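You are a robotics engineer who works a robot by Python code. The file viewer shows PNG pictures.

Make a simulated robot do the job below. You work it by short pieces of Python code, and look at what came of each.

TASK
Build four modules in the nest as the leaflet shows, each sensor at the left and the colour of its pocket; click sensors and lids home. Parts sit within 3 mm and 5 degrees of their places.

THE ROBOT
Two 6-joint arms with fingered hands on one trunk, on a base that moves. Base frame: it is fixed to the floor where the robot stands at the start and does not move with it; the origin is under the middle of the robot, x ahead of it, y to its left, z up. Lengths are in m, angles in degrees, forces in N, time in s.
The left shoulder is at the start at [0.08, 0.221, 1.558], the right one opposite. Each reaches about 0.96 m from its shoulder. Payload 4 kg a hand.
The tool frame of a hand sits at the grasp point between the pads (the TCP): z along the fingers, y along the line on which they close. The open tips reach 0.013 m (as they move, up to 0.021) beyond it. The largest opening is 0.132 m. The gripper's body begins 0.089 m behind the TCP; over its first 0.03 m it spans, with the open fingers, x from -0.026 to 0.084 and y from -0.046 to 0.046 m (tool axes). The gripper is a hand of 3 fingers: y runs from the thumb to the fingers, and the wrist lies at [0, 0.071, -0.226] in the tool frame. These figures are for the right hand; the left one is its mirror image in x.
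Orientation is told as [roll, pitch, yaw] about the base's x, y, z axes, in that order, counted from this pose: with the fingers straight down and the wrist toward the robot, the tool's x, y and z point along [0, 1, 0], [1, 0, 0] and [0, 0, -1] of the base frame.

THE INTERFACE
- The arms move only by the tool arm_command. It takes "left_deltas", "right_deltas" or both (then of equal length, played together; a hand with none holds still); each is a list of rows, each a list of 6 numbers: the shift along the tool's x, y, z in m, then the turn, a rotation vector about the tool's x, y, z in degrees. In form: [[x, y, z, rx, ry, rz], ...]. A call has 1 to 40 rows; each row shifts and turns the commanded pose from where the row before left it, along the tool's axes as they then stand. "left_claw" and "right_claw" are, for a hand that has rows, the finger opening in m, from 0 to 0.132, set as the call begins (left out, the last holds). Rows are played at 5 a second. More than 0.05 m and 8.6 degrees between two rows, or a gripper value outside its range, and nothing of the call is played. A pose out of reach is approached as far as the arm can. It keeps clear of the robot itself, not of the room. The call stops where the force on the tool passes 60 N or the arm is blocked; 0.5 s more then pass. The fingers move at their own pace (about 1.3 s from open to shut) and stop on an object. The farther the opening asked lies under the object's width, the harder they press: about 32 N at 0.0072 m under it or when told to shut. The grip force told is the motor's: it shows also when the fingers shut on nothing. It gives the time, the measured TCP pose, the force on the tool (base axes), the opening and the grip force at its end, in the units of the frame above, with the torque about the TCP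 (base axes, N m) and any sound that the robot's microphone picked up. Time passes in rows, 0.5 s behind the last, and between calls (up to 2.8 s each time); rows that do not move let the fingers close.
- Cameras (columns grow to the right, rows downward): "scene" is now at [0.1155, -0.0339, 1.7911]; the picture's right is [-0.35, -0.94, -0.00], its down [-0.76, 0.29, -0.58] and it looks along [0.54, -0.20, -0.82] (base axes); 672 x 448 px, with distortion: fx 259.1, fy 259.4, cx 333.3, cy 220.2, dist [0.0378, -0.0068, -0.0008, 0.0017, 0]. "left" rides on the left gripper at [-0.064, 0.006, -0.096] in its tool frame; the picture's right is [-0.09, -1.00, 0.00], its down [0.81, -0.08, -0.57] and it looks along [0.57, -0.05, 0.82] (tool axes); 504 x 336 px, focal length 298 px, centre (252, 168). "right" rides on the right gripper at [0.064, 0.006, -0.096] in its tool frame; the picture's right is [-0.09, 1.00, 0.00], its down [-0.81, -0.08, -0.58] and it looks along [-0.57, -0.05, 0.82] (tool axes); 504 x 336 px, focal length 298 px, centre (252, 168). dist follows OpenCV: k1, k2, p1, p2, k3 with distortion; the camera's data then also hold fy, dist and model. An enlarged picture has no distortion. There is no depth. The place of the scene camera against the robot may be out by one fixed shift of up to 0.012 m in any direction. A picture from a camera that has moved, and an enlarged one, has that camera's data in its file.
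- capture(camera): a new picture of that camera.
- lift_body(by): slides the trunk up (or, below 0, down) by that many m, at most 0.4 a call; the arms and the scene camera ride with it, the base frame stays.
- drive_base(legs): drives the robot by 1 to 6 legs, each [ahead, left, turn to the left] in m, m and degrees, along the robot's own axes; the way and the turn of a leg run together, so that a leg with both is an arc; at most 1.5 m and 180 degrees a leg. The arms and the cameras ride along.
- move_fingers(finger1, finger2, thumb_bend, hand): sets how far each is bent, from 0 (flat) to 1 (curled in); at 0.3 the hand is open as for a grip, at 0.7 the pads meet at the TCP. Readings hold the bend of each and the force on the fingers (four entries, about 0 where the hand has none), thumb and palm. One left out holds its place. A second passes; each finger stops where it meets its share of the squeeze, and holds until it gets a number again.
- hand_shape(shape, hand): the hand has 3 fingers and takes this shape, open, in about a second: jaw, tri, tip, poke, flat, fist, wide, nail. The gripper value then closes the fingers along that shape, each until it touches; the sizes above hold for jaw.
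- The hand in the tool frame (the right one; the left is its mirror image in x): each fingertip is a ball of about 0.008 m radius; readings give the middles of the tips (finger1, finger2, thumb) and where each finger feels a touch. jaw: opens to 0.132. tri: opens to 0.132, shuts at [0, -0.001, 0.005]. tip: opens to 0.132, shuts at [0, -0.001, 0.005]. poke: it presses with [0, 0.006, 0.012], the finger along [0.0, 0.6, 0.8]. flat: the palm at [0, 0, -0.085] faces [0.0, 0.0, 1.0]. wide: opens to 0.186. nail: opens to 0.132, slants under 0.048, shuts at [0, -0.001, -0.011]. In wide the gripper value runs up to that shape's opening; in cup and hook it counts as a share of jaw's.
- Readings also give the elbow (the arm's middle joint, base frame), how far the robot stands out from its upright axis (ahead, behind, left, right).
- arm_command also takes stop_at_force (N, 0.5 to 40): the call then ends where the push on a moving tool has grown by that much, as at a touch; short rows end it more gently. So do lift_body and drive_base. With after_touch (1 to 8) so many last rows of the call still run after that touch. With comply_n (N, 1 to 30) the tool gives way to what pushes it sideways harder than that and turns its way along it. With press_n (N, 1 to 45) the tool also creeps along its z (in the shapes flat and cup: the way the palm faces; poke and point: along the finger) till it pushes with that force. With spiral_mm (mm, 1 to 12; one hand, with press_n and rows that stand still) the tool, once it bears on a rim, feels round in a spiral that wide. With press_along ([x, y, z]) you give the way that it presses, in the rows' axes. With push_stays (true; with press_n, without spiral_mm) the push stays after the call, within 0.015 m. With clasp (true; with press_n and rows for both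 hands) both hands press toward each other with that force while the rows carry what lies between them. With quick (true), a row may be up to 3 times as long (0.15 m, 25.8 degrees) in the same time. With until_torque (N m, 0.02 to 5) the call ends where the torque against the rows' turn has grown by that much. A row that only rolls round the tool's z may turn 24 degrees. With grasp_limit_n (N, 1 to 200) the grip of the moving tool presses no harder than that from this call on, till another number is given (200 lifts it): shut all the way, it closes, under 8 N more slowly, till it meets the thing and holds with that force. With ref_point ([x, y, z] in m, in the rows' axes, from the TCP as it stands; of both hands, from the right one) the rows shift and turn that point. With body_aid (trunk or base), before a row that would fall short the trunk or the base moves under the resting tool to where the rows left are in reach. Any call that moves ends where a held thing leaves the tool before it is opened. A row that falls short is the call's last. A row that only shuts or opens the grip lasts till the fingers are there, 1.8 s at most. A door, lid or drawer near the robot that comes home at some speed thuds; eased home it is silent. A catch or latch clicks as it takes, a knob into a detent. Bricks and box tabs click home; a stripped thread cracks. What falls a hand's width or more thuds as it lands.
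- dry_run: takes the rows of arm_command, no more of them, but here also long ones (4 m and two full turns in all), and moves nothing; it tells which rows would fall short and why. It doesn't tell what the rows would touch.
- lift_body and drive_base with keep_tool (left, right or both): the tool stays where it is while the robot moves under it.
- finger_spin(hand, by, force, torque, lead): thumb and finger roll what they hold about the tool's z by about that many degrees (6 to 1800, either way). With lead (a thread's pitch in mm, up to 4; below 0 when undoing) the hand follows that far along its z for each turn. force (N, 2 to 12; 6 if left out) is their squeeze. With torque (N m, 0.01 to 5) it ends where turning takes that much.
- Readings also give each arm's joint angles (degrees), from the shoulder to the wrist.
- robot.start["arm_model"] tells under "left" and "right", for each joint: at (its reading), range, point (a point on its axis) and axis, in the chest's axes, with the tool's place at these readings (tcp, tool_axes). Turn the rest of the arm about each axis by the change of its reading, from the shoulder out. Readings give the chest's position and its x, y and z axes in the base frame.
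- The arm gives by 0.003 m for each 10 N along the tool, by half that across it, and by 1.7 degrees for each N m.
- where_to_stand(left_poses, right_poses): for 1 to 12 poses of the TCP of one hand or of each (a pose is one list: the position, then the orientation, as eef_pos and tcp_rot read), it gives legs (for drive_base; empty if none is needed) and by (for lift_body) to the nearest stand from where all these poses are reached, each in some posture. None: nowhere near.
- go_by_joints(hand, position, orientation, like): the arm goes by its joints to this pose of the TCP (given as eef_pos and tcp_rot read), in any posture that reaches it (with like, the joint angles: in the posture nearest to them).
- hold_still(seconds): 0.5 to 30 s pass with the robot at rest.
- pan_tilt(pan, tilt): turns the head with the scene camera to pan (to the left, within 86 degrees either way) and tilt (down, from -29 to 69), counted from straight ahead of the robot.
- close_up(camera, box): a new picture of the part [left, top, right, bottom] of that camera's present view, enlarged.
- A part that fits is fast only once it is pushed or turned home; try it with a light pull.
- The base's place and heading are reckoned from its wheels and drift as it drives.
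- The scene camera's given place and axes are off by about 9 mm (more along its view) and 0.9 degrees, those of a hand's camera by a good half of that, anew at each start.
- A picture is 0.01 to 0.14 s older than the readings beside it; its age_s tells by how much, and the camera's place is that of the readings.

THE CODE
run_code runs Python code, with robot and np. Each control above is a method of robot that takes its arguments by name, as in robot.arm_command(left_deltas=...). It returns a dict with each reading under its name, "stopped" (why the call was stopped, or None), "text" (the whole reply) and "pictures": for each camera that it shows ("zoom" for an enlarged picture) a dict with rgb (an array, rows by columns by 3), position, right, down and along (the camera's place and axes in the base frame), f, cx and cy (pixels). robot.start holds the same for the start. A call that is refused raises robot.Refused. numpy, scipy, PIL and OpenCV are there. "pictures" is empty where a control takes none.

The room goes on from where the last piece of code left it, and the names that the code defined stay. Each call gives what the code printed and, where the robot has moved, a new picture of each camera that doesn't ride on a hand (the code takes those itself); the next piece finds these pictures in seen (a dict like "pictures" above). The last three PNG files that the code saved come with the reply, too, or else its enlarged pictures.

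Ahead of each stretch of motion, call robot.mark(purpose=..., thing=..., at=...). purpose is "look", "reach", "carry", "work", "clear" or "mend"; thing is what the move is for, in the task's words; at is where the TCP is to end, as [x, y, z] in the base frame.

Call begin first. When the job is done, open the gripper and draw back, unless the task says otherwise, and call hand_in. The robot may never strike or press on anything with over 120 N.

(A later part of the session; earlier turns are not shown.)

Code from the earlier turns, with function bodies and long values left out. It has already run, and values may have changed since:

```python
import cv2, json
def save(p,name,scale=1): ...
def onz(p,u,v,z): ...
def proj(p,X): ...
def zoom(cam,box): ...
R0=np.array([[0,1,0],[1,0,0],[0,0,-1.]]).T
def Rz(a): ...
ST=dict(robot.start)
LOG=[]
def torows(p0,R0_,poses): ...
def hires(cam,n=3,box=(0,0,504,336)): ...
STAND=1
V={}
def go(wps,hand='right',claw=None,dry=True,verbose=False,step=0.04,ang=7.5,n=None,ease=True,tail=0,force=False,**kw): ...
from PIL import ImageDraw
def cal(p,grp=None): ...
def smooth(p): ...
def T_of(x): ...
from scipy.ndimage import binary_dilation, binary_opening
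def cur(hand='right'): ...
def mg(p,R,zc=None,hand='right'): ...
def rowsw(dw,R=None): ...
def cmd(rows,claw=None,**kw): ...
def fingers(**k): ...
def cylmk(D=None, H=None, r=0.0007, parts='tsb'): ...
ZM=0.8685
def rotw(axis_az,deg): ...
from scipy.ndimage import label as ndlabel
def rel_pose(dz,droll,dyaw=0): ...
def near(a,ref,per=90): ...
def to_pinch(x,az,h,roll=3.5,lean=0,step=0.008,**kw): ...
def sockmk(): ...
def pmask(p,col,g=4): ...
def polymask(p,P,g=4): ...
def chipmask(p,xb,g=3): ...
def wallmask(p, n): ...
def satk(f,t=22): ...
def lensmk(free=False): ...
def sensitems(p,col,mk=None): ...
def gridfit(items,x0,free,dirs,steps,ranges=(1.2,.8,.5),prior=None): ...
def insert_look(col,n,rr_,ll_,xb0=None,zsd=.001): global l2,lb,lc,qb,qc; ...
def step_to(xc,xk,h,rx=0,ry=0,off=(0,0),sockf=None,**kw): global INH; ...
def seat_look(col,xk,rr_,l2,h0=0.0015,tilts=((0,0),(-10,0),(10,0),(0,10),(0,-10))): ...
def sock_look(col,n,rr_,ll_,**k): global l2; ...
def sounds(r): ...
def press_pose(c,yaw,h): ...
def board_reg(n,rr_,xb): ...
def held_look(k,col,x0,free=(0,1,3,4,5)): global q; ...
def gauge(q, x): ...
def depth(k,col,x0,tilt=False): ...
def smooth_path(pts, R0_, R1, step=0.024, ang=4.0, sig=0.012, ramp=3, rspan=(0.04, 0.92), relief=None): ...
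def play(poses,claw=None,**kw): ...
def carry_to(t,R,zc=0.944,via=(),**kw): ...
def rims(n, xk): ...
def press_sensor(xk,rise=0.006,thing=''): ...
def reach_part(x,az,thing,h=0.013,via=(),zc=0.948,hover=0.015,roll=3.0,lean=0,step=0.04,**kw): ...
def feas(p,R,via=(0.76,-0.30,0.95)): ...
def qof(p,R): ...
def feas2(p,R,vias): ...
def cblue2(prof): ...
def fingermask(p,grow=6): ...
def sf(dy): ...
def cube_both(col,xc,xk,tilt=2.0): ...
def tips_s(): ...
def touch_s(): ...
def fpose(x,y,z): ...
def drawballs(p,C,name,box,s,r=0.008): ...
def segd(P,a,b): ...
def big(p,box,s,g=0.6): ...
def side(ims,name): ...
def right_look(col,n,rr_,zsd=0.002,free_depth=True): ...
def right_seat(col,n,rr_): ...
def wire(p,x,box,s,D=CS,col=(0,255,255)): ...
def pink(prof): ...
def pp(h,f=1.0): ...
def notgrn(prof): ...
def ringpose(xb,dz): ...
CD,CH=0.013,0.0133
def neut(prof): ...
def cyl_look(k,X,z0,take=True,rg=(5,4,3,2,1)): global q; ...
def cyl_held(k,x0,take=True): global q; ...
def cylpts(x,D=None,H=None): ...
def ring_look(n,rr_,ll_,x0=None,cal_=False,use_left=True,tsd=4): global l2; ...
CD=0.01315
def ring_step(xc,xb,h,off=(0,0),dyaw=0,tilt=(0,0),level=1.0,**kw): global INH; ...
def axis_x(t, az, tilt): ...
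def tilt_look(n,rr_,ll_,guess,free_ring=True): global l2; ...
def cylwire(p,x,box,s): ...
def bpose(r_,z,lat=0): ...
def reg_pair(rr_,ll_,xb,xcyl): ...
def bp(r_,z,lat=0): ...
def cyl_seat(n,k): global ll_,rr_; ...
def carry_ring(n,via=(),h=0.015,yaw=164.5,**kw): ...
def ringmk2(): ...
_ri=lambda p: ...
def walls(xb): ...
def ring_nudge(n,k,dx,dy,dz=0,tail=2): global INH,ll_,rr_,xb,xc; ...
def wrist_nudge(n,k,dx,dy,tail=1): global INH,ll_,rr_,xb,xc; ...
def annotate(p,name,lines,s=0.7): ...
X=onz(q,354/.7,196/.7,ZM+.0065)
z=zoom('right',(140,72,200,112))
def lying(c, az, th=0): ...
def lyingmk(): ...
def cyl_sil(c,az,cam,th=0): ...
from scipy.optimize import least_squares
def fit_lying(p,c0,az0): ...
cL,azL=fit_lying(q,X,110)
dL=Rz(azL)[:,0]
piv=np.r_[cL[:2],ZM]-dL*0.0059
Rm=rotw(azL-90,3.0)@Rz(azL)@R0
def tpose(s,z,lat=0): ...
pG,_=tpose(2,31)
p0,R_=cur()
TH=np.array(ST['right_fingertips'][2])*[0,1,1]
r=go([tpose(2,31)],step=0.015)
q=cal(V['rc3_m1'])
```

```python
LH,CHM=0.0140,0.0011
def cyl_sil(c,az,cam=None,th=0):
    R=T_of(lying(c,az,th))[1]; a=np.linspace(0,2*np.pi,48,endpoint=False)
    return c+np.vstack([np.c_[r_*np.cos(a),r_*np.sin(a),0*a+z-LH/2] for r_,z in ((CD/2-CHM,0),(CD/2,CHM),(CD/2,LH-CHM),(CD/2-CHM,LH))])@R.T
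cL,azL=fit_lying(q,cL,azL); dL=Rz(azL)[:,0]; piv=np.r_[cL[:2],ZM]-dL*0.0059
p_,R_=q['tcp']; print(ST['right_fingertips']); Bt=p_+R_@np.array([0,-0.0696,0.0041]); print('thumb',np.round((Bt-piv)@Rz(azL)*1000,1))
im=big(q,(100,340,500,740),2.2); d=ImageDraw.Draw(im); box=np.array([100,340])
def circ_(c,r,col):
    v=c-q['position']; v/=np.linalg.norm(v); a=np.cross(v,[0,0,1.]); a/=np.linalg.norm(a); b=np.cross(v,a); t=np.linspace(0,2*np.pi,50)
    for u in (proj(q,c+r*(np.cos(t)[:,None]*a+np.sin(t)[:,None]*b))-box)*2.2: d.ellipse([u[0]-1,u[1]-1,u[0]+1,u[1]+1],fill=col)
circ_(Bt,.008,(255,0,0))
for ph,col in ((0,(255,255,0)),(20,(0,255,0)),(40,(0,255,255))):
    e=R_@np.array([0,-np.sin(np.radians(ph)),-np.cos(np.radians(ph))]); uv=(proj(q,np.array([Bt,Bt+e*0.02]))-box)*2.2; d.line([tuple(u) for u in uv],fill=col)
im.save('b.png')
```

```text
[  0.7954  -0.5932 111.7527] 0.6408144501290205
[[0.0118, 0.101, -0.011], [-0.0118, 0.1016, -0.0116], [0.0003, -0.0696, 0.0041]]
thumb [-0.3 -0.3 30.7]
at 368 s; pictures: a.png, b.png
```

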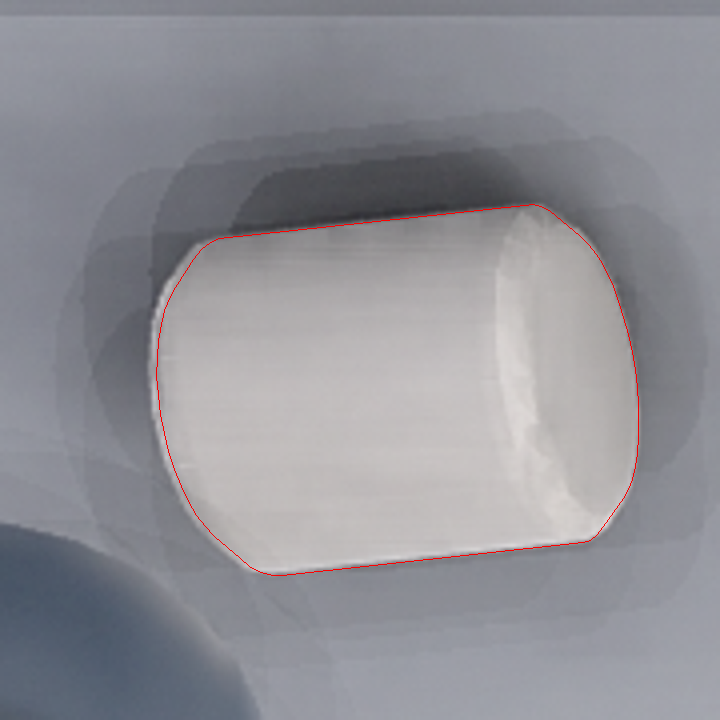

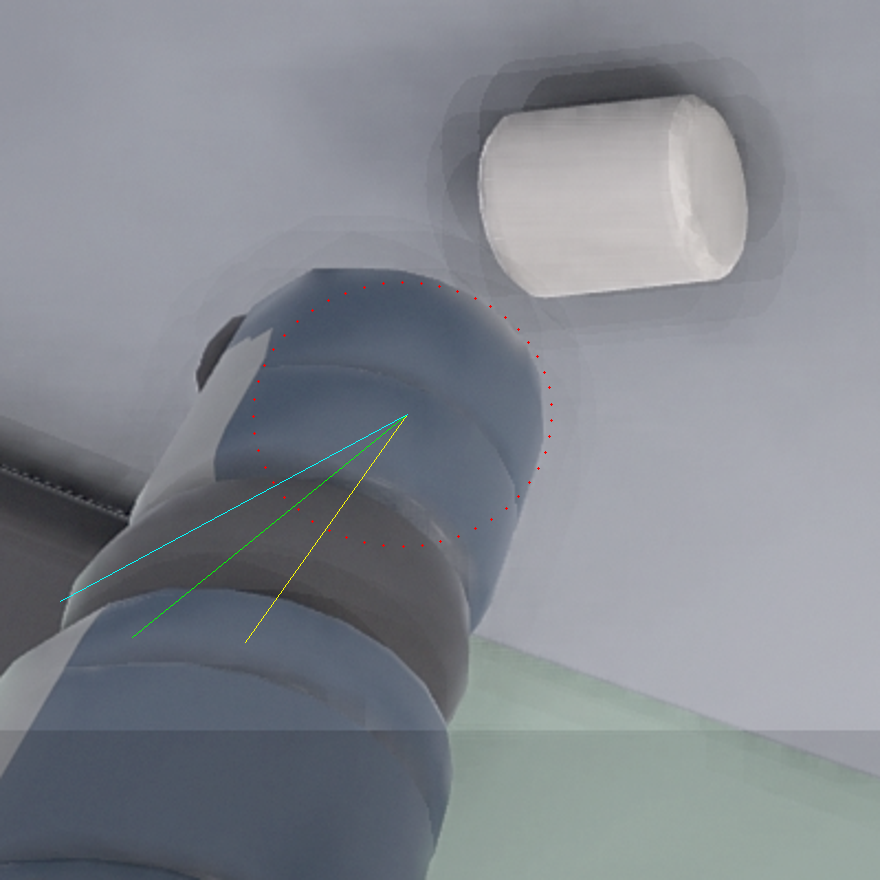

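```python
p0,R_=cur(); Rc=Rz(azL); B0=Bt.copy(); pB=p0.copy()
def tp(s,z,lat=0): return pB+(piv+Rc@np.array([s,lat,z])/1000-B0),R_
robot.mark(purpose='mend',thing='white cylinder',at=[float(a) for a in tp(-15,20)[0]])
r=cmd(torows(p0,R_,[tp(2.3,25.5),tp(2.3,22.3),tp(2.3,20.5)]),stop_at_force=3); S0=(piv,Rc); print(tips_s(),touch_s())
z=zoom('right',(50,110,170,190)); save(z,'b.png',1.5)
```

```text
t 369.0 stopped None | pos [0.7694, -0.5324, 0.8963] rot [0.0, -2.8, 112.1] F [0.6, -0.2, -0.2] open 0.1569 grip 0.2 q [38.5, -1.3, 0.0, 83.6, -24.9, -52.7, -136.2]
  extra {'right_touch': [None, None, [0.0003, -0.0715, 0.012]], "right joints allow a turn about the tool's z of": [140.0, -20.0]}
  tips [[0.0118, 0.101, -0.011], [-0.0118, 0.1016, -0.0116], [0.0003, -0.0696, 0.0041]] ff [0.1, 0.1, 0.1, 0.0, 0.4, 0.0]
[[172.8  13.3  45.1]
 [  3.3   0.8  21.4]] [None, None, array([ 1.8,  0.8, 13.4])]
at 369 s; pictures: scene, b.png
```

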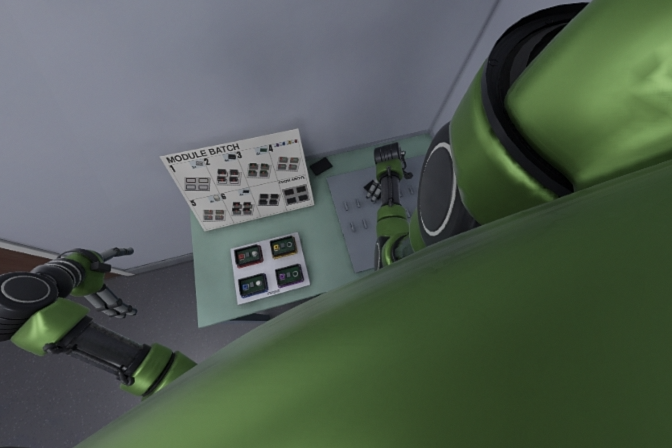

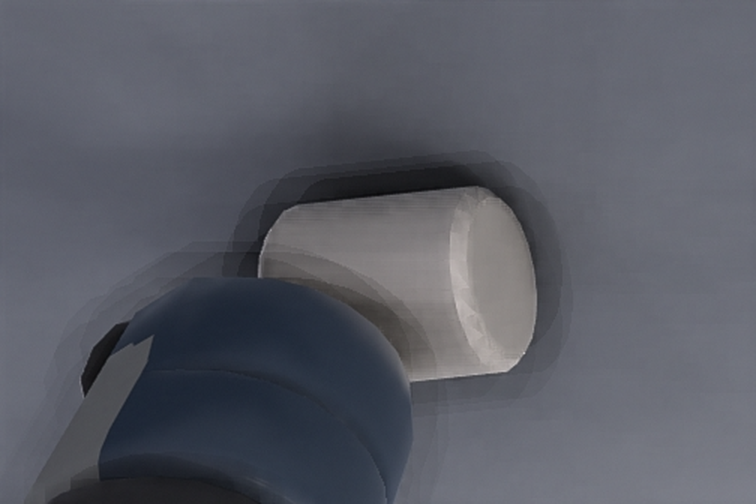

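```python
pc=tp(2.3,20.5)[0]
W=[(1.3,20.0),(-0.7,20.3),(-3.2,20.45),(-6,20.3),(-8.7,20.0),(-11.3,19.6),(-14,19.0),(-17,18.9),(-20.5,20.2),(-23,24)]
r=cmd(torows(pc,R_,[tp(*a) for a in W]),stop_at_force=5); print(tips_s(),touch_s(),sounds(r))
V['rc3_m2']=hires('right',3); q=cal(V['rc3_m2']); big(q,(100,300,600,700),2).save('b.png')
```

```text
t 371.5 stopped None | pos [0.7782, -0.5571, 0.8997] rot [0.0, -2.8, 112.1] F [0.9, -0.2, -0.3] open 0.1571 grip 0.0 q [40.7, 1.9, 0.0, 80.5, -23.6, -51.9, -138.8]
  extra {"right joints allow a turn about the tool's z of": [320.0, -20.0]}
  tips [[0.0118, 0.101, -0.011], [-0.0118, 0.1016, -0.0116], [0.0003, -0.0696, 0.0041]] ff [0.0, 0.0, 0.0, 0.1, 0.1, 0.0]
[[147.3  14.   47.3]
 [-22.2   1.2  23.6]] [] []
at 372 s; pictures: scene, b.png
```

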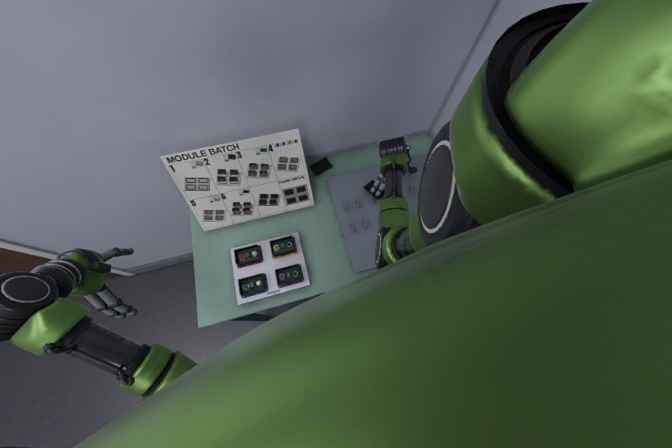

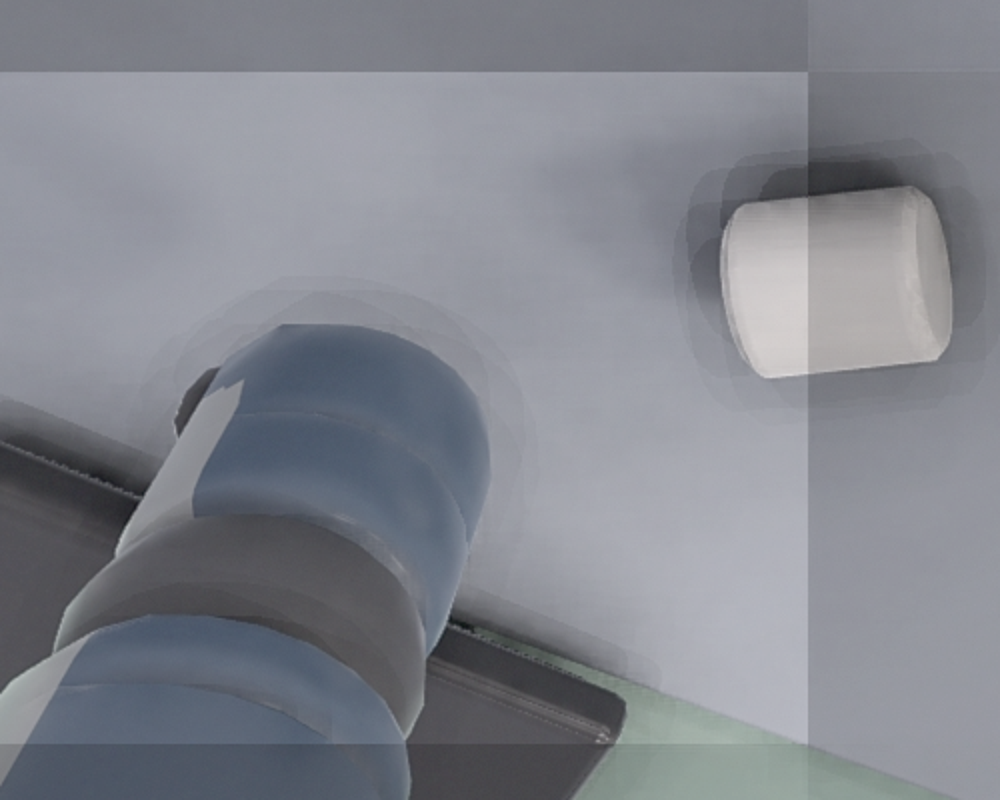

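```python
c_old=cL.copy(); cL,azL2=fit_lying(q,cL,azL); print(np.round((cL-c_old)@Rc*1000,1),azL2-azL)
print(LOG[-1]['text'] if 'text' in LOG[-1] else LOG[-1].keys())
```

```text
[  0.7945  -0.5926 111.345 ] 0.5301067559820486
[0.9 0.6 0. ] -0.4076821899022889
time_s: 371.5
left_eef_pos: [0.7629, 0.2763, 1.1451]
left_tcp_rot: [0.0, -0.1, 164.0]
left_force: [-0.1, 0.3, 0.3]
left_moment: [0.01, 0.0, 0.02]
left_opening: 0.1319
left_finger_force: 0.0
left_shape: jaw
left_bend: [0.3, 0.3, 0.3]
left_finger forces: [0.0, 0.1, 0.0, 0.1, 0.1, 0.0]
left_fingertips: [[-0.0117, 0.0735, 0.0049], [0.0122, 0.0742, 0.0049], [-0.0002, -0.0753, 0.0032]]
left_joint angles: [20.5, -4.7, 0.0, 129.5, 24.9, -92.2, 147.6]
left_elbow: [0.4184, 0.1691, 1.2084]
right_eef_pos: [0.7782, -0.5571, 0.8997]
right_tcp_rot: [0.0, -2.8, 112.1]
right_force: [0.9, -0.2, -0.3]
right_moment: [-0.02, 0.0, 0.01]
right_opening: 0.1571
right_finger_force: 0.0
right_shape: fingers
right_bend: [0.03, 0.03, 0.33]
right_finger forces: [0.0, 0.0, 0.0, 0.1, 0.1, 0.0]
right_fingertips: [[0.0118, 0.101, -0.011], [-0.0118, 0.1016, -0.0116], [0.0003, -0.0696, 0.0041]]
right_joint angles: [40.7, 1.9, 0.0, 80.5, -23.6, -51.9, -138.8]
right_elbow: [0.4859, -0.3037, 1.2136]
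right joints allow a turn about the tool's z of: [320.0, -20.0]
trunk travel left (down, up): [-0.838, 0.002]
robot x, y, heading: [0.3495, -0.0581, 4.7]
stands out: [0.522, 0.29, 0.393, 0.608]
chest position: [0.3498, -0.0592, 1.5854]
chest axes: [[0.9972, 0.0747, -0.0015], [-0.0747, 0.9972, 0.0004], [0.0015, -0.0003, 1.0]]
head pan, tilt: [-35.1, 68.7]
at 372 s; pictures: a.png
```

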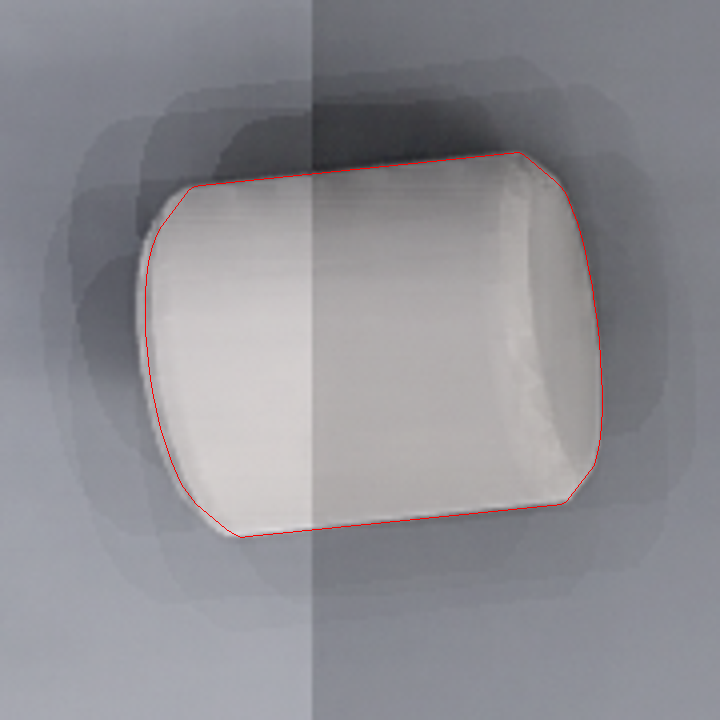

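```python
azL=azL2; dL=Rz(azL)[:,0]; piv=np.r_[cL[:2],ZM]-dL*0.0059; Rc=Rz(azL); S0=(piv,Rc)
p0,R_=cur(); B0=p0+R_@np.array([0,-0.0696,0.0041]); pB=p0.copy(); print((B0-piv)@Rc*1000)
robot.mark(purpose='mend',thing='white cylinder',at=[float(a) for a in tp(3,19)[0]])
r=cmd(torows(p0,R_,[tp(-17,26),tp(-6,27),tp(2,25.5),tp(3.2,22.5),tp(3.2,20.3),tp(3.2,18.9)])); print(tips_s(),touch_s())
z=zoom('right',(50,110,170,190)); save(z,'b.png',1.5)
```

```text
[-23.0651   0.1081  23.5605]
t 373.3 stopped None | pos [0.7692, -0.5333, 0.8965] rot [-0.1, -2.6, 112.1] F [0.2, 0.5, 2.7] open 0.157 grip 1.2 q [38.4, -1.4, 0.0, 83.5, -25.2, -52.4, -136.0]
  extra {'right_touch': [None, None, [0.0005, -0.071, 0.012]], "right joints allow a turn about the tool's z of": [320.0, -20.0]}
  tips [[0.0118, 0.101, -0.011], [-0.0118, 0.1016, -0.0116], [-0.0004, -0.0713, 0.0043]] ff [0.0, 0.0, 0.0, 0.1, 2.2, 0.0]
[[172.6  15.2  43.7]
 [  1.3   0.9  20.5]] [None, None, array([ 2. ,  1.8, 12.8])]
at 373 s; pictures: scene, b.png
```

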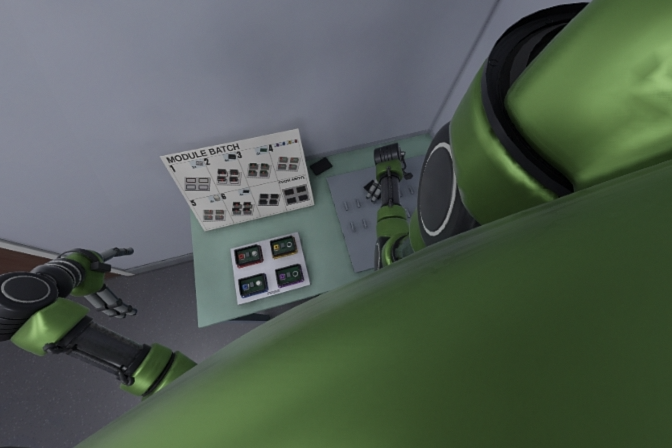

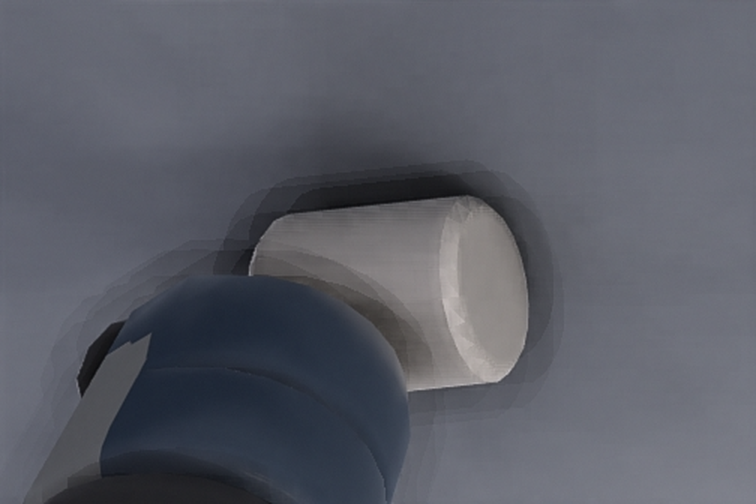

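```python
pc=tp(3.2,18.9)[0]
W=[(1.5,19.1),(-1,19.25),(-3.8,19.2)]
r=cmd(torows(pc,R_,[tp(*a) for a in W])); print(tips_s(),touch_s(),sounds(r))
z=zoom('right',(50,110,170,190)); save(z,'b.png',1.5)
```

```text
t 374.6 stopped None | pos [0.7716, -0.5396, 0.8958] rot [-0.1, -2.7, 112.2] F [-0.3, -0.1, 0.4] open 0.1599 grip 0.1 q [39.1, -0.5, 0.0, 82.5, -24.7, -52.1, -136.7]
  extra {"right joints allow a turn about the tool's z of": [320.0, -20.0]}
  tips [[0.0118, 0.101, -0.011], [-0.0118, 0.1016, -0.0116], [-0.0002, -0.0725, 0.0045]] ff [0.0, 0.0, 0.1, 0.1, 0.0, 0.1]
[[165.4  14.8  44.3]
 [ -7.    0.5  20.5]] [] []
at 375 s; pictures: scene, b.png
```

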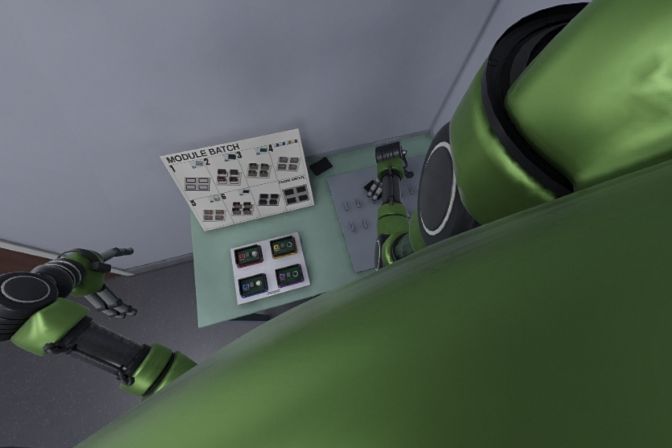

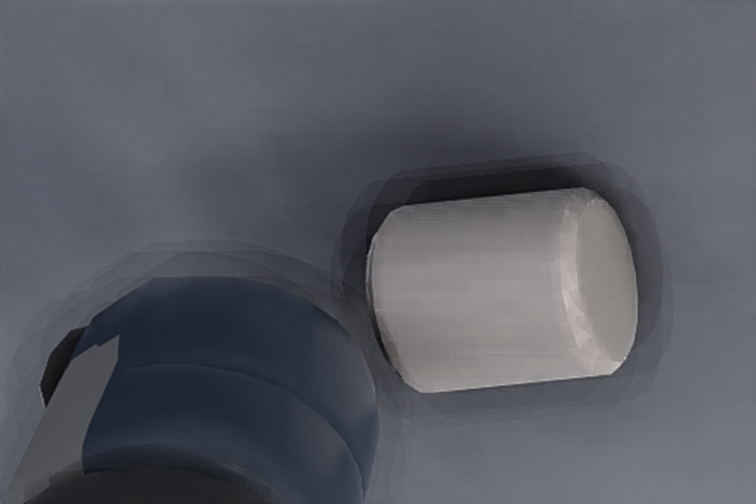

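```python
V['rc3_m3']=hires('right',3); q=cal(V['rc3_m3']); c_old=cL.copy(); cL,azL=fit_lying(q,cL,azL); print(np.round((cL-c_old)@Rc*1000,1))
dL=Rz(azL)[:,0]; pv_old=piv.copy(); piv=np.r_[cL[:2],ZM]-dL*0.0059; Rc=Rz(azL); S0=(piv,Rc)
p0,R_=cur(); B0=p0+R_@np.array([0,-0.0722,0.0043]); B0[2]=ZM+0.0192; pB=p0.copy(); print((B0-piv)@Rc*1000)
robot.mark(purpose='mend',thing='white cylinder',at=[float(a) for a in tp(-16,13)[0]])
r=cmd(torows(p0,R_,[tp(-6,23.5),tp(0,24.5),tp(2.8,22.5),tp(2.8,20.3),tp(2.8,18.8),tp(0.5,18.9),tp(-2.2,18.8),tp(-4.5,18.3)])); print(tips_s(),touch_s())
z=zoom('right',(50,110,170,190)); save(z,'b.png',1.5)
```

```text
[  0.7949  -0.5925 112.7872] 1.0883663817462046
[-0.  -0.4  0. ]
[-6.6139  1.4679 19.2   ]
t 376.9 stopped None | pos [0.7717, -0.5364, 0.8953] rot [-0.2, -2.6, 112.1] F [0.3, -0.9, 2.0] open 0.1568 grip 1.2 q [38.7, -0.5, 0.0, 82.4, -25.1, -52.1, -136.1]
  extra {'right_touch': [None, None, [-0.0009, -0.0662, 0.0116]], "right joints allow a turn about the tool's z of": [320.0, -20.0]}
  tips [[0.0118, 0.101, -0.011], [-0.0118, 0.1016, -0.0116], [-0.0003, -0.0699, 0.0036]] ff [0.0, 0.0, 0.1, 0.0, 1.5, 0.0]
[[166.3   9.5  43.6]
 [ -3.9  -0.7  21.2]] [None, None, array([ 0.1, -1.3, 13.4])]
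at 377 s; pictures: scene, a.png, b.png
```

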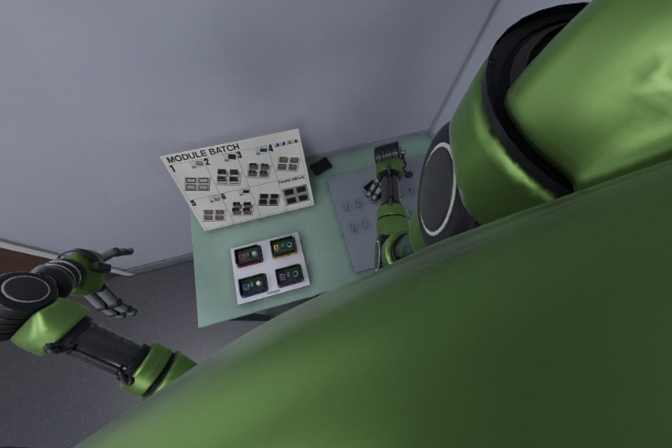

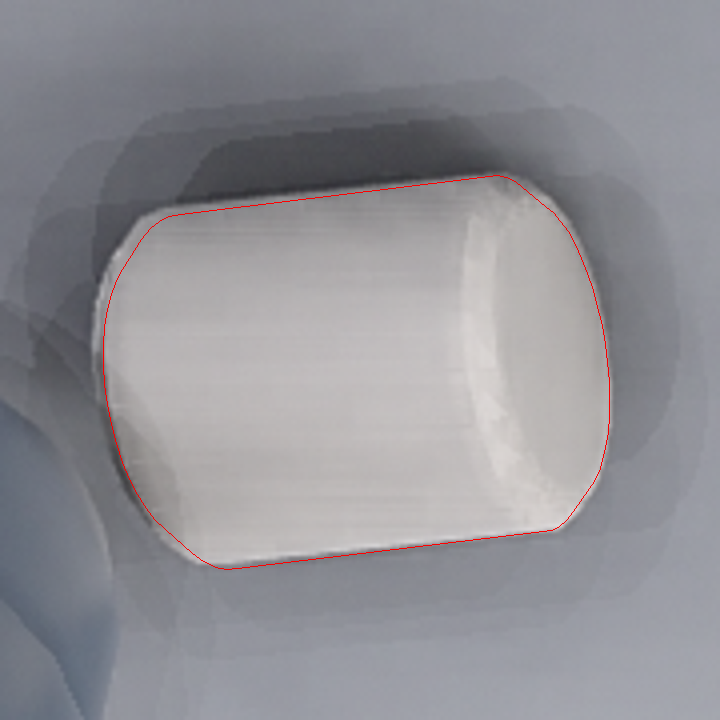

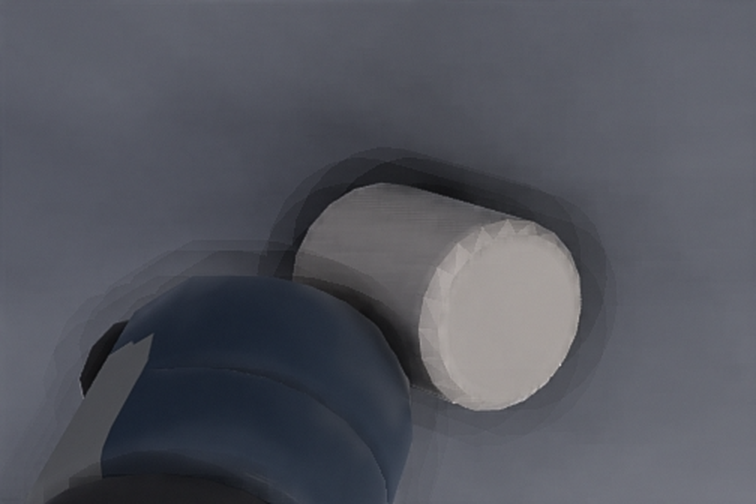

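```python
pc=tp(-4.5,18.3)[0]
W=[(-6.3,17.8,0.3),(-8.3,17.1,0.3),(-11.2,15.6,0.3),(-14.1,13.9,0.3),(-16.8,12.3,0.3),(-20,12.0,0.3),(-24,14.5,0.3)]
r=cmd(torows(pc,R_,[tp(*a) for a in W]),stop_at_force=6); print(tips_s(),touch_s(),sounds(r))
z=zoom('right',(50,110,200,210)); save(z,'b.png',1.5)
```

```text
t 379.3 stopped None | pos [0.7793, -0.5548, 0.8903] rot [-0.1, -2.9, 112.2] F [-0.5, 0.0, 0.4] open 0.1575 grip 0.1 q [40.3, 2.3, 0.0, 78.5, -24.3, -50.6, -137.5]
  extra {"right joints allow a turn about the tool's z of": [320.0, -20.0]}
  tips [[0.0118, 0.101, -0.011], [-0.0118, 0.1016, -0.0116], [0.0004, -0.0707, 0.0051]] ff [0.0, 0.0, 0.0, 0.1, 0.0, 0.0]
[[147.5   8.9  38.5]
 [-23.3  -0.4  13.9]] [] []
at 379 s; pictures: scene, b.png
```

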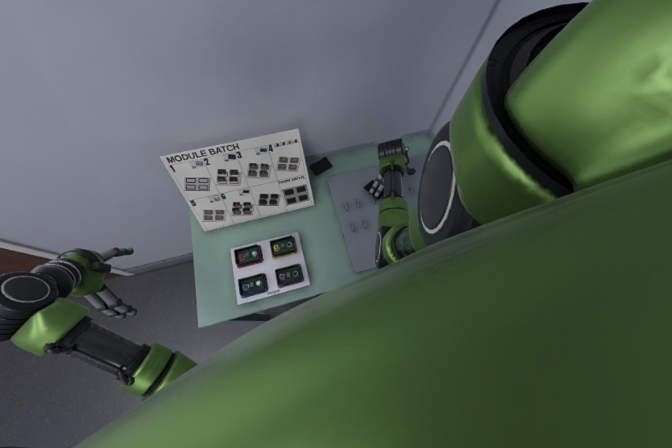

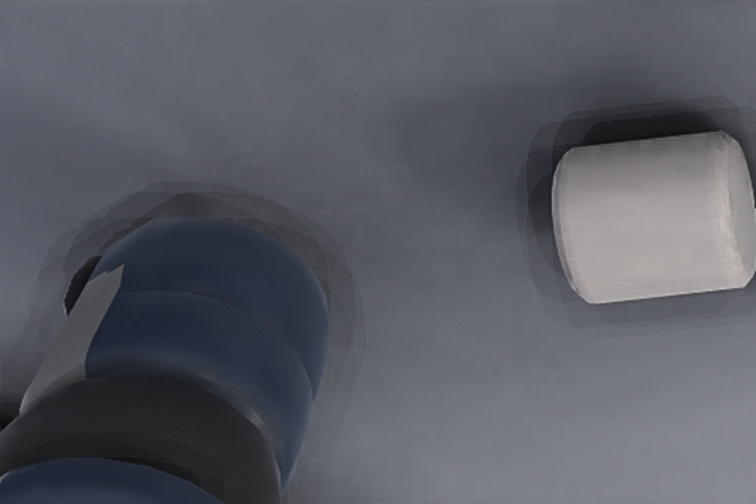

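```python
V['rc3_m4']=hires('right',3); q=cal(V['rc3_m4']); c_old=cL.copy(); az_old=azL; cL,azL=fit_lying(q,cL,azL); print(np.round((cL-c_old)@Rc*1000,1),azL-az_old); save(q,'b.png',0.7)
```

```text
[  0.793   -0.5872 112.7065] 0.6688865896733209
[ 5.7 -0.3  0. ] -0.08072247057235415
at 379 s; pictures: a.png, b.png
```

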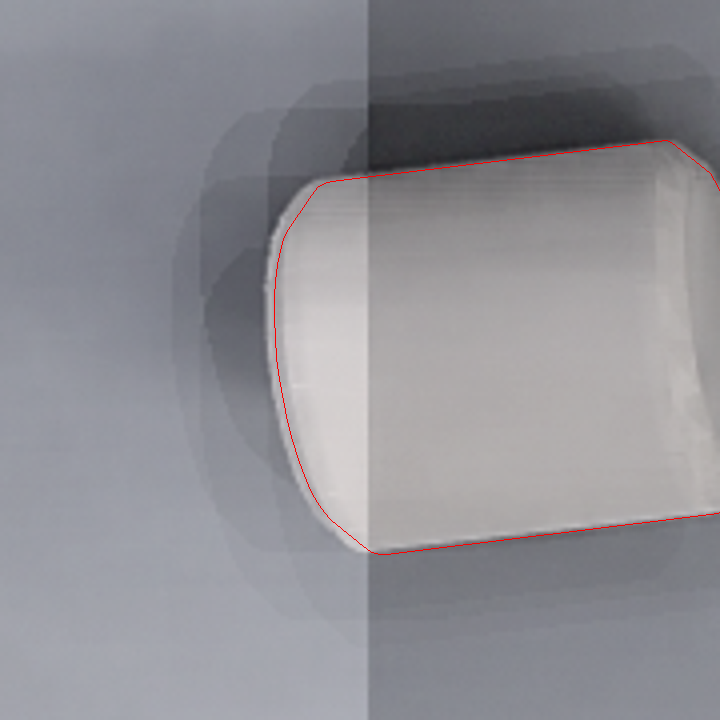

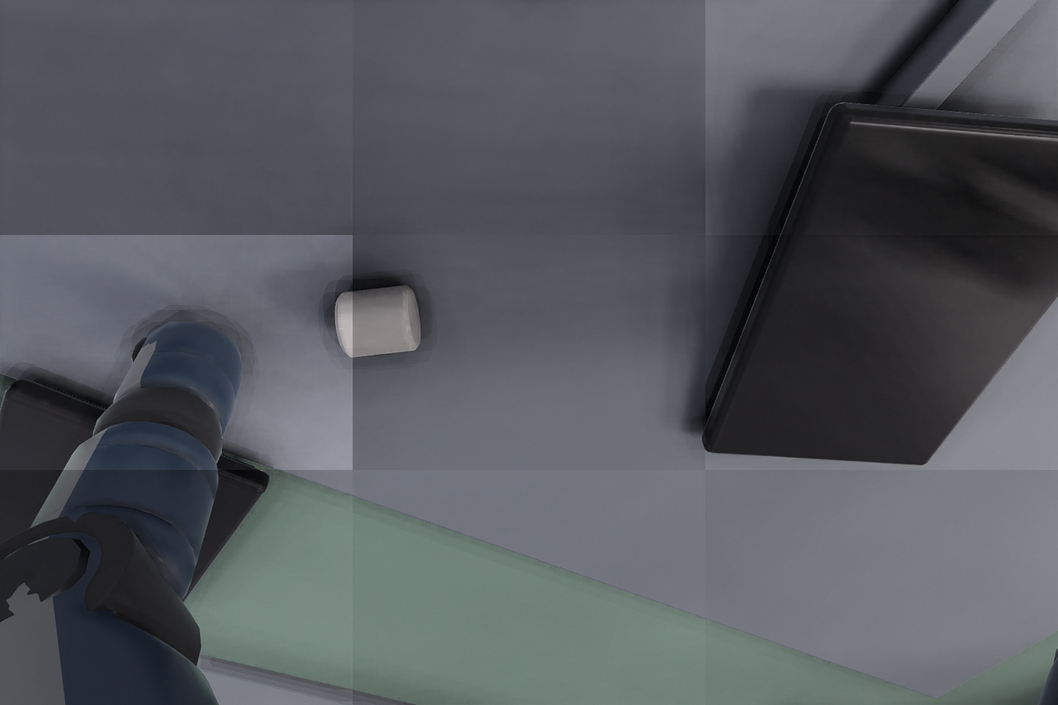

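```python
dL=Rz(azL)[:,0]; piv=np.r_[cL[:2],ZM]-dL*0.0059; Rc=Rz(azL); S0=(piv,Rc)
p0,R_=cur(); B0=p0+R_@np.array([0,-0.0705,0.0043]); print((B0-piv)@Rc*1000); B0[2]=ZM+0.0145; pB=p0.copy()
robot.mark(purpose='mend',thing='white cylinder',at=[float(a) for a in tp(2.8,18.8)[0]])
r=cmd(torows(p0,R_,[tp(-22,21),tp(-11,25.5),tp(0,25.5),tp(2.8,22.5),tp(2.8,20.3),tp(2.8,18.6)])); print(tips_s(),touch_s())
z=zoom('right',(50,110,170,190)); save(z,'b.png',1.5)
```

```text
[-28.7677  -0.5892  14.6839]
t 381.2 stopped None | pos [0.7674, -0.5255, 0.8962] rot [0.1, -2.8, 112.1] F [-0.4, -0.6, 1.4] open 0.1568 grip 1.0 q [37.7, -2.2, 0.0, 84.3, -25.6, -52.7, -135.1]
  extra {'right_touch': [None, None, [-0.0003, -0.0696, 0.0111]], "right joints allow a turn about the tool's z of": [130.0, -20.0]}
  tips [[0.0118, 0.101, -0.011], [-0.0118, 0.1016, -0.0116], [0.0007, -0.0698, 0.0045]] ff [0.0, 0.1, 0.1, 0.0, 1.6, 0.0]
[[173.9  10.   43.8]
 [  3.9   0.6  20.6]] [None, None, array([ 4.4, -0.4, 14. ])]
at 381 s; pictures: scene, b.png
```

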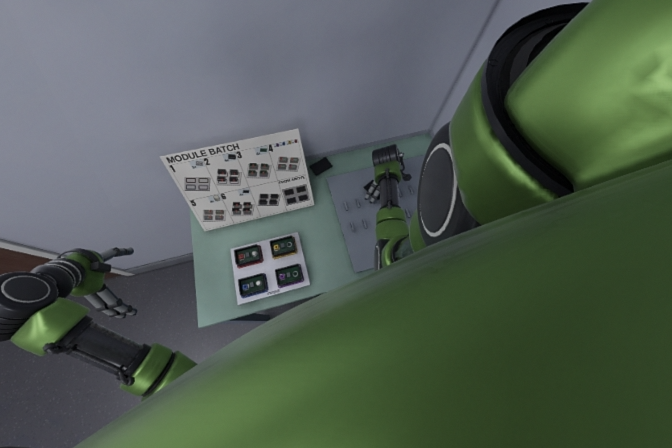

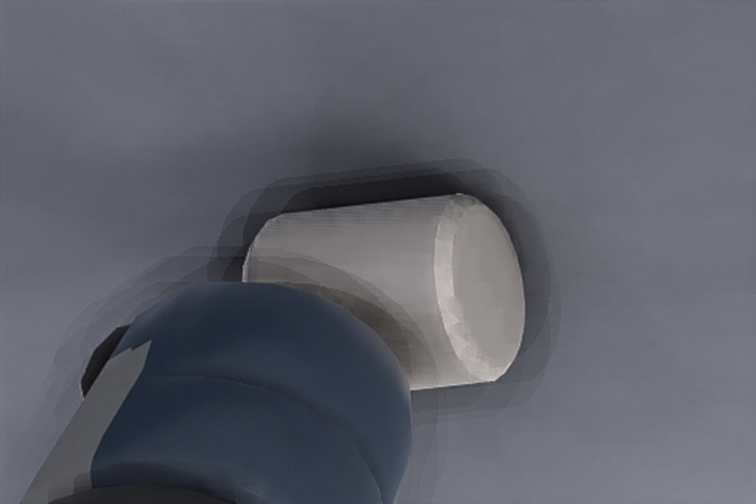

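```python
r=cmd(rowsw([Rc@np.array([-0.046,0,-0.004]),Rc@np.array([-0.006,0,0.016])])); print(tips_s(),sounds(r))
V['rc3_m5']=hires('right',3); q=cal(V['rc3_m5']); save(q,'b.png',0.7)
```

```text
t 383.1 stopped None | pos [0.787, -0.574, 0.9049] rot [0.1, -2.9, 112.1] F [-0.4, 0.5, 0.1] open 0.1568 grip 0.0 q [41.9, 4.5, 0.0, 78.4, -22.7, -51.9, -140.5]
  extra {"right joints allow a turn about the tool's z of": [330.0, -20.0]}
  tips [[0.0118, 0.101, -0.011], [-0.0118, 0.1016, -0.0116], [0.0007, -0.0698, 0.0045]] ff [0.0, 0.0, 0.1, 0.0, 0.0, 0.0]
[[122.1  10.9  54.5]
 [-47.7   1.3  30.1]] []
at 383 s; pictures: scene, b.png
```

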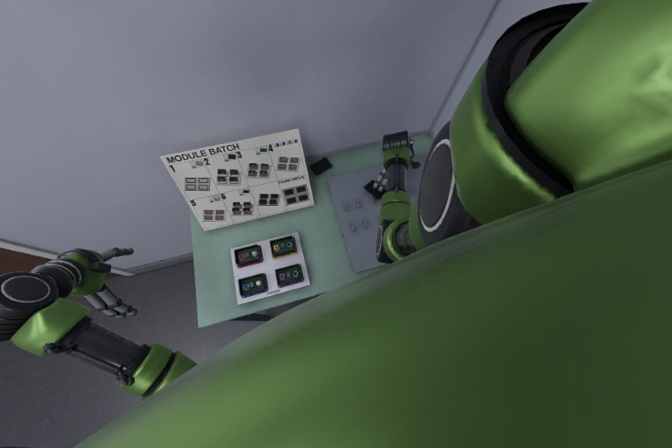

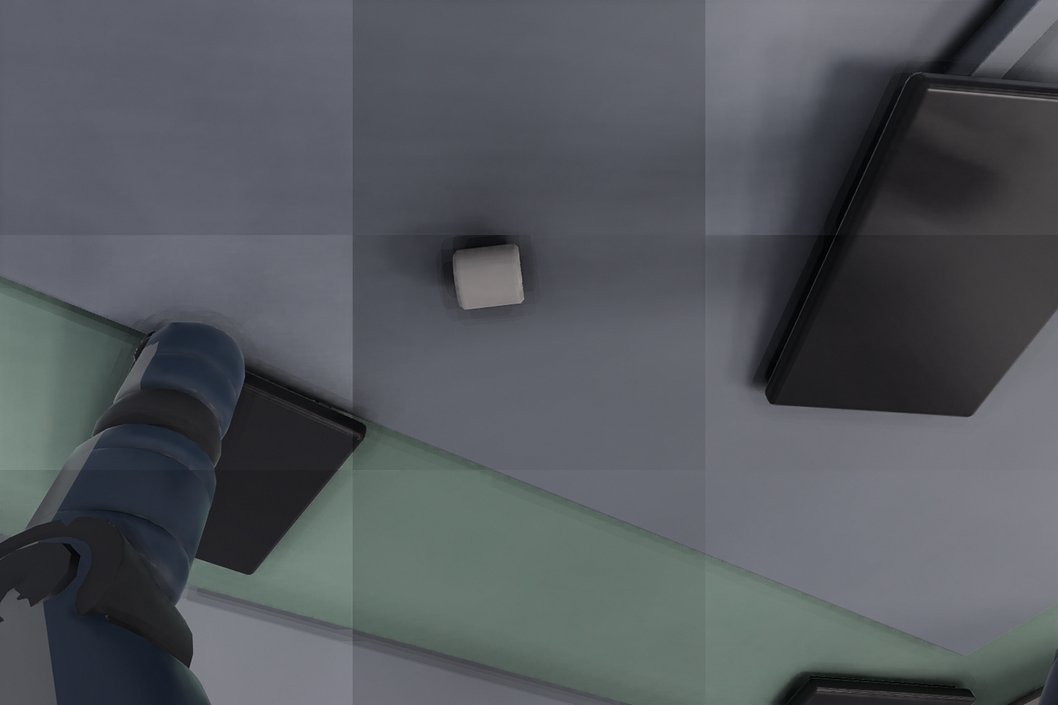

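```python
import inspect
q=cal(V['rc3_m5']); print(cL,azL); cL,azL=fit_lying(q,cL,azL)
save(q,'b.png',0.7)
s=robot.capture(camera='scene')['pictures']['scene']; save(s,'c.png',2)
print(ST['right_joint angles'], cur())
```

```text
[ 0.793  -0.5872  0.875 ] 112.70650715971277
[  0.792   -0.5848 112.1452] 0.6725466328120316
[41.9, 4.5, 0.0, 78.4, -22.7, -51.9, -140.5] (array([ 0.7869, -0.5725,  0.9067]), array([[-0.926 , -0.3772, -0.0183],
       [-0.3776,  0.9246,  0.0494],
       [-0.0017,  0.0527, -0.9986]]))
at 383 s; pictures: a.png, b.png, c.png
```

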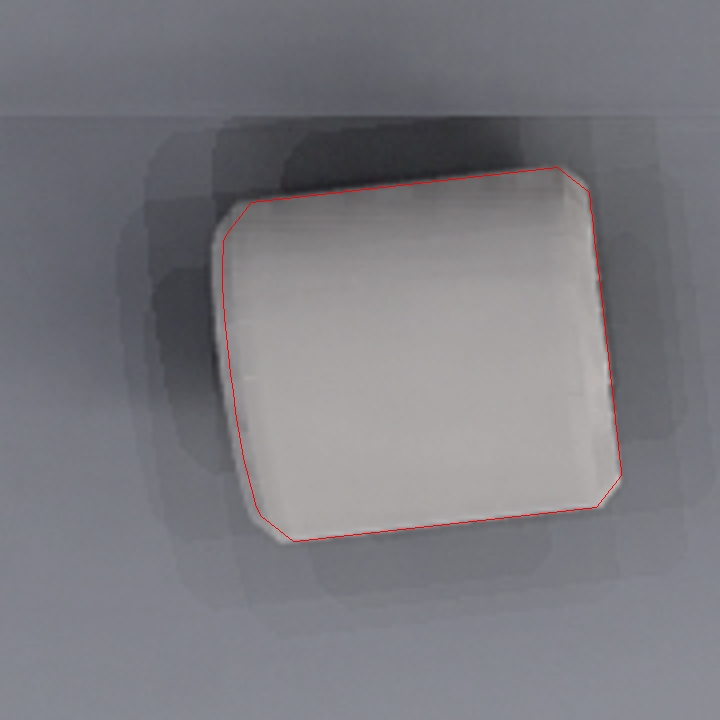

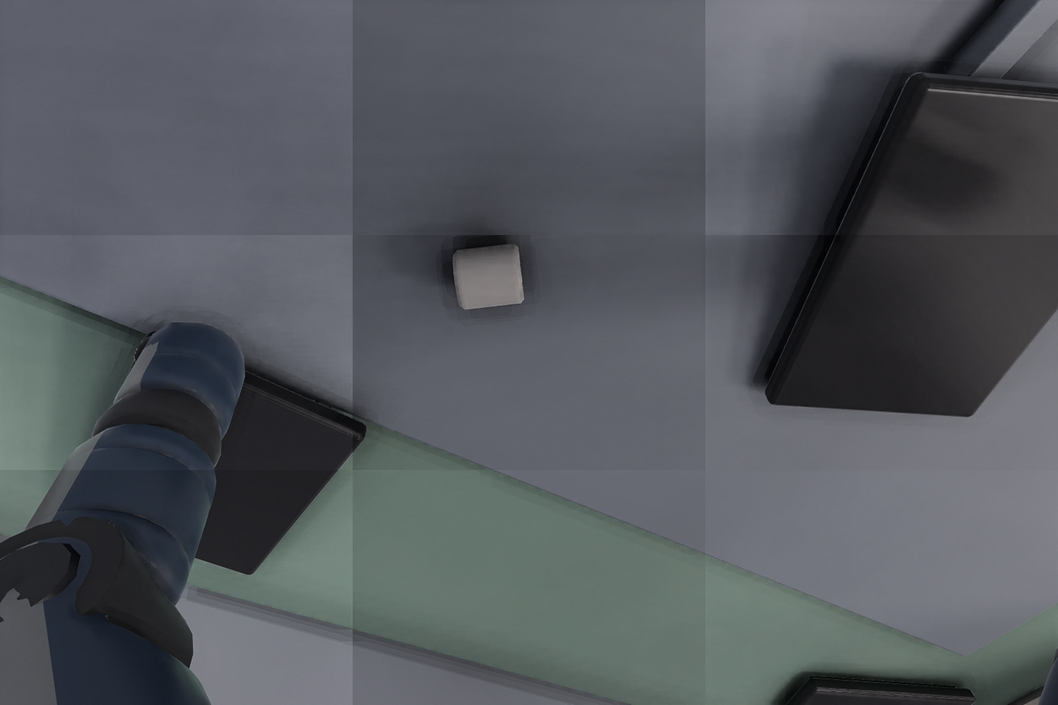

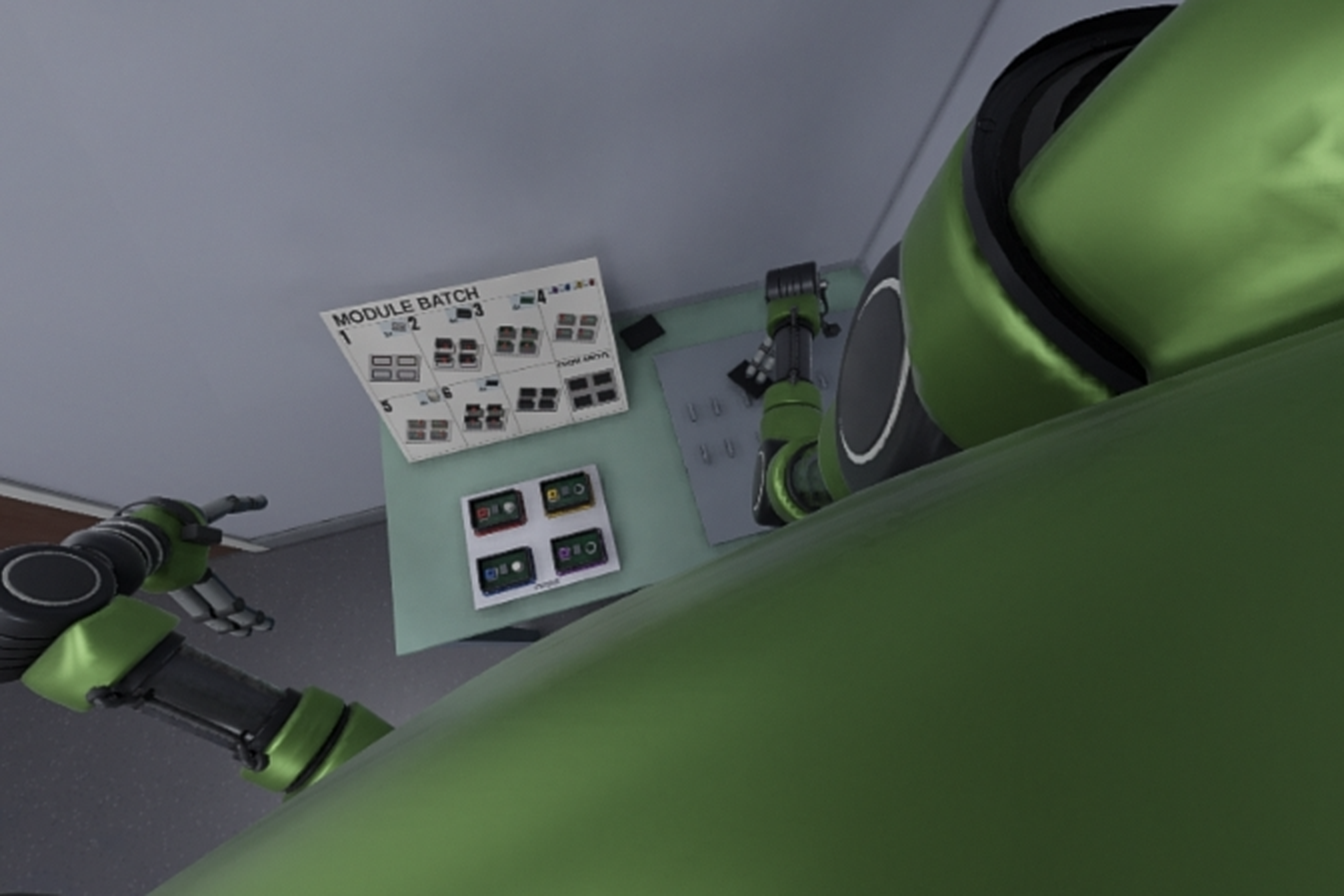

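```python
print([k for k in V.keys()][-60:])
for k,n in (('rc3_lost','a.png'),('rc3_h','b.png'),('r37','c.png')):
    p=cal(V[k]); print(k,p['position'],p['rgb'].shape,p.get('stand')); big(p,(0,0,p['rgb'].shape[1],p['rgb'].shape[0]),0.8,0.7).save(n)
print(STAND)
```

```text
['rc1_d', 'rc1_held', 'rc1_i1', 'lc1_i1', 'rc1_i2', 'lc1_i2', 'rc1_i3', 'lc1_i3', 'rc1_i4', 'lc1_i4', 'rc1_m1', 'lc1_m1', 'rc1_m2', 'lc1_m2', 'rc1_s', 'lc1_s', 'rc2_h', 'rc2_d', 'rc2_held', 'rc2_i1', 'lc2_i1', 'rc2_i2', 'lc2_i2', 'rc2_i3', 'lc2_i3', 'rc2_i4', 'lc2_i4', 'rc2_i5', 'lc2_i5', 'rc2_i6', 'lc2_i6', 'rc2_i7', 'lc2_i7', 'rc2_i8', 'lc2_i8', 'rc2_i9', 'lc2_i9', 'rc2_i10', 'lc2_i10', 'rc2_i11', 'lc2_i11', 'rc2_i12', 'lc2_i12', 'rc2_r', 'lc2_r', 'rc2_i13', 'lc2_i13', 'rc2_s', 'lc2_s', 'rc3_h', 'rc3_d', 'rc3_d2', 'rc3_held', 'rc3_lost', 'lc3_lost', 'rc3_m1', 'rc3_m2', 'rc3_m3', 'rc3_m4', 'rc3_m5']
rc3_lost [ 0.7299 -0.5725  1.0385] (1008, 1512, 3) 1
rc3_h [ 0.7631 -0.7123  0.9952] (1008, 1512, 3) 1
r37 [ 0.5999 -0.6101  1.0103] (1008, 1512, 3) 1
1
at 383 s; pictures: a.png, b.png, c.png
```

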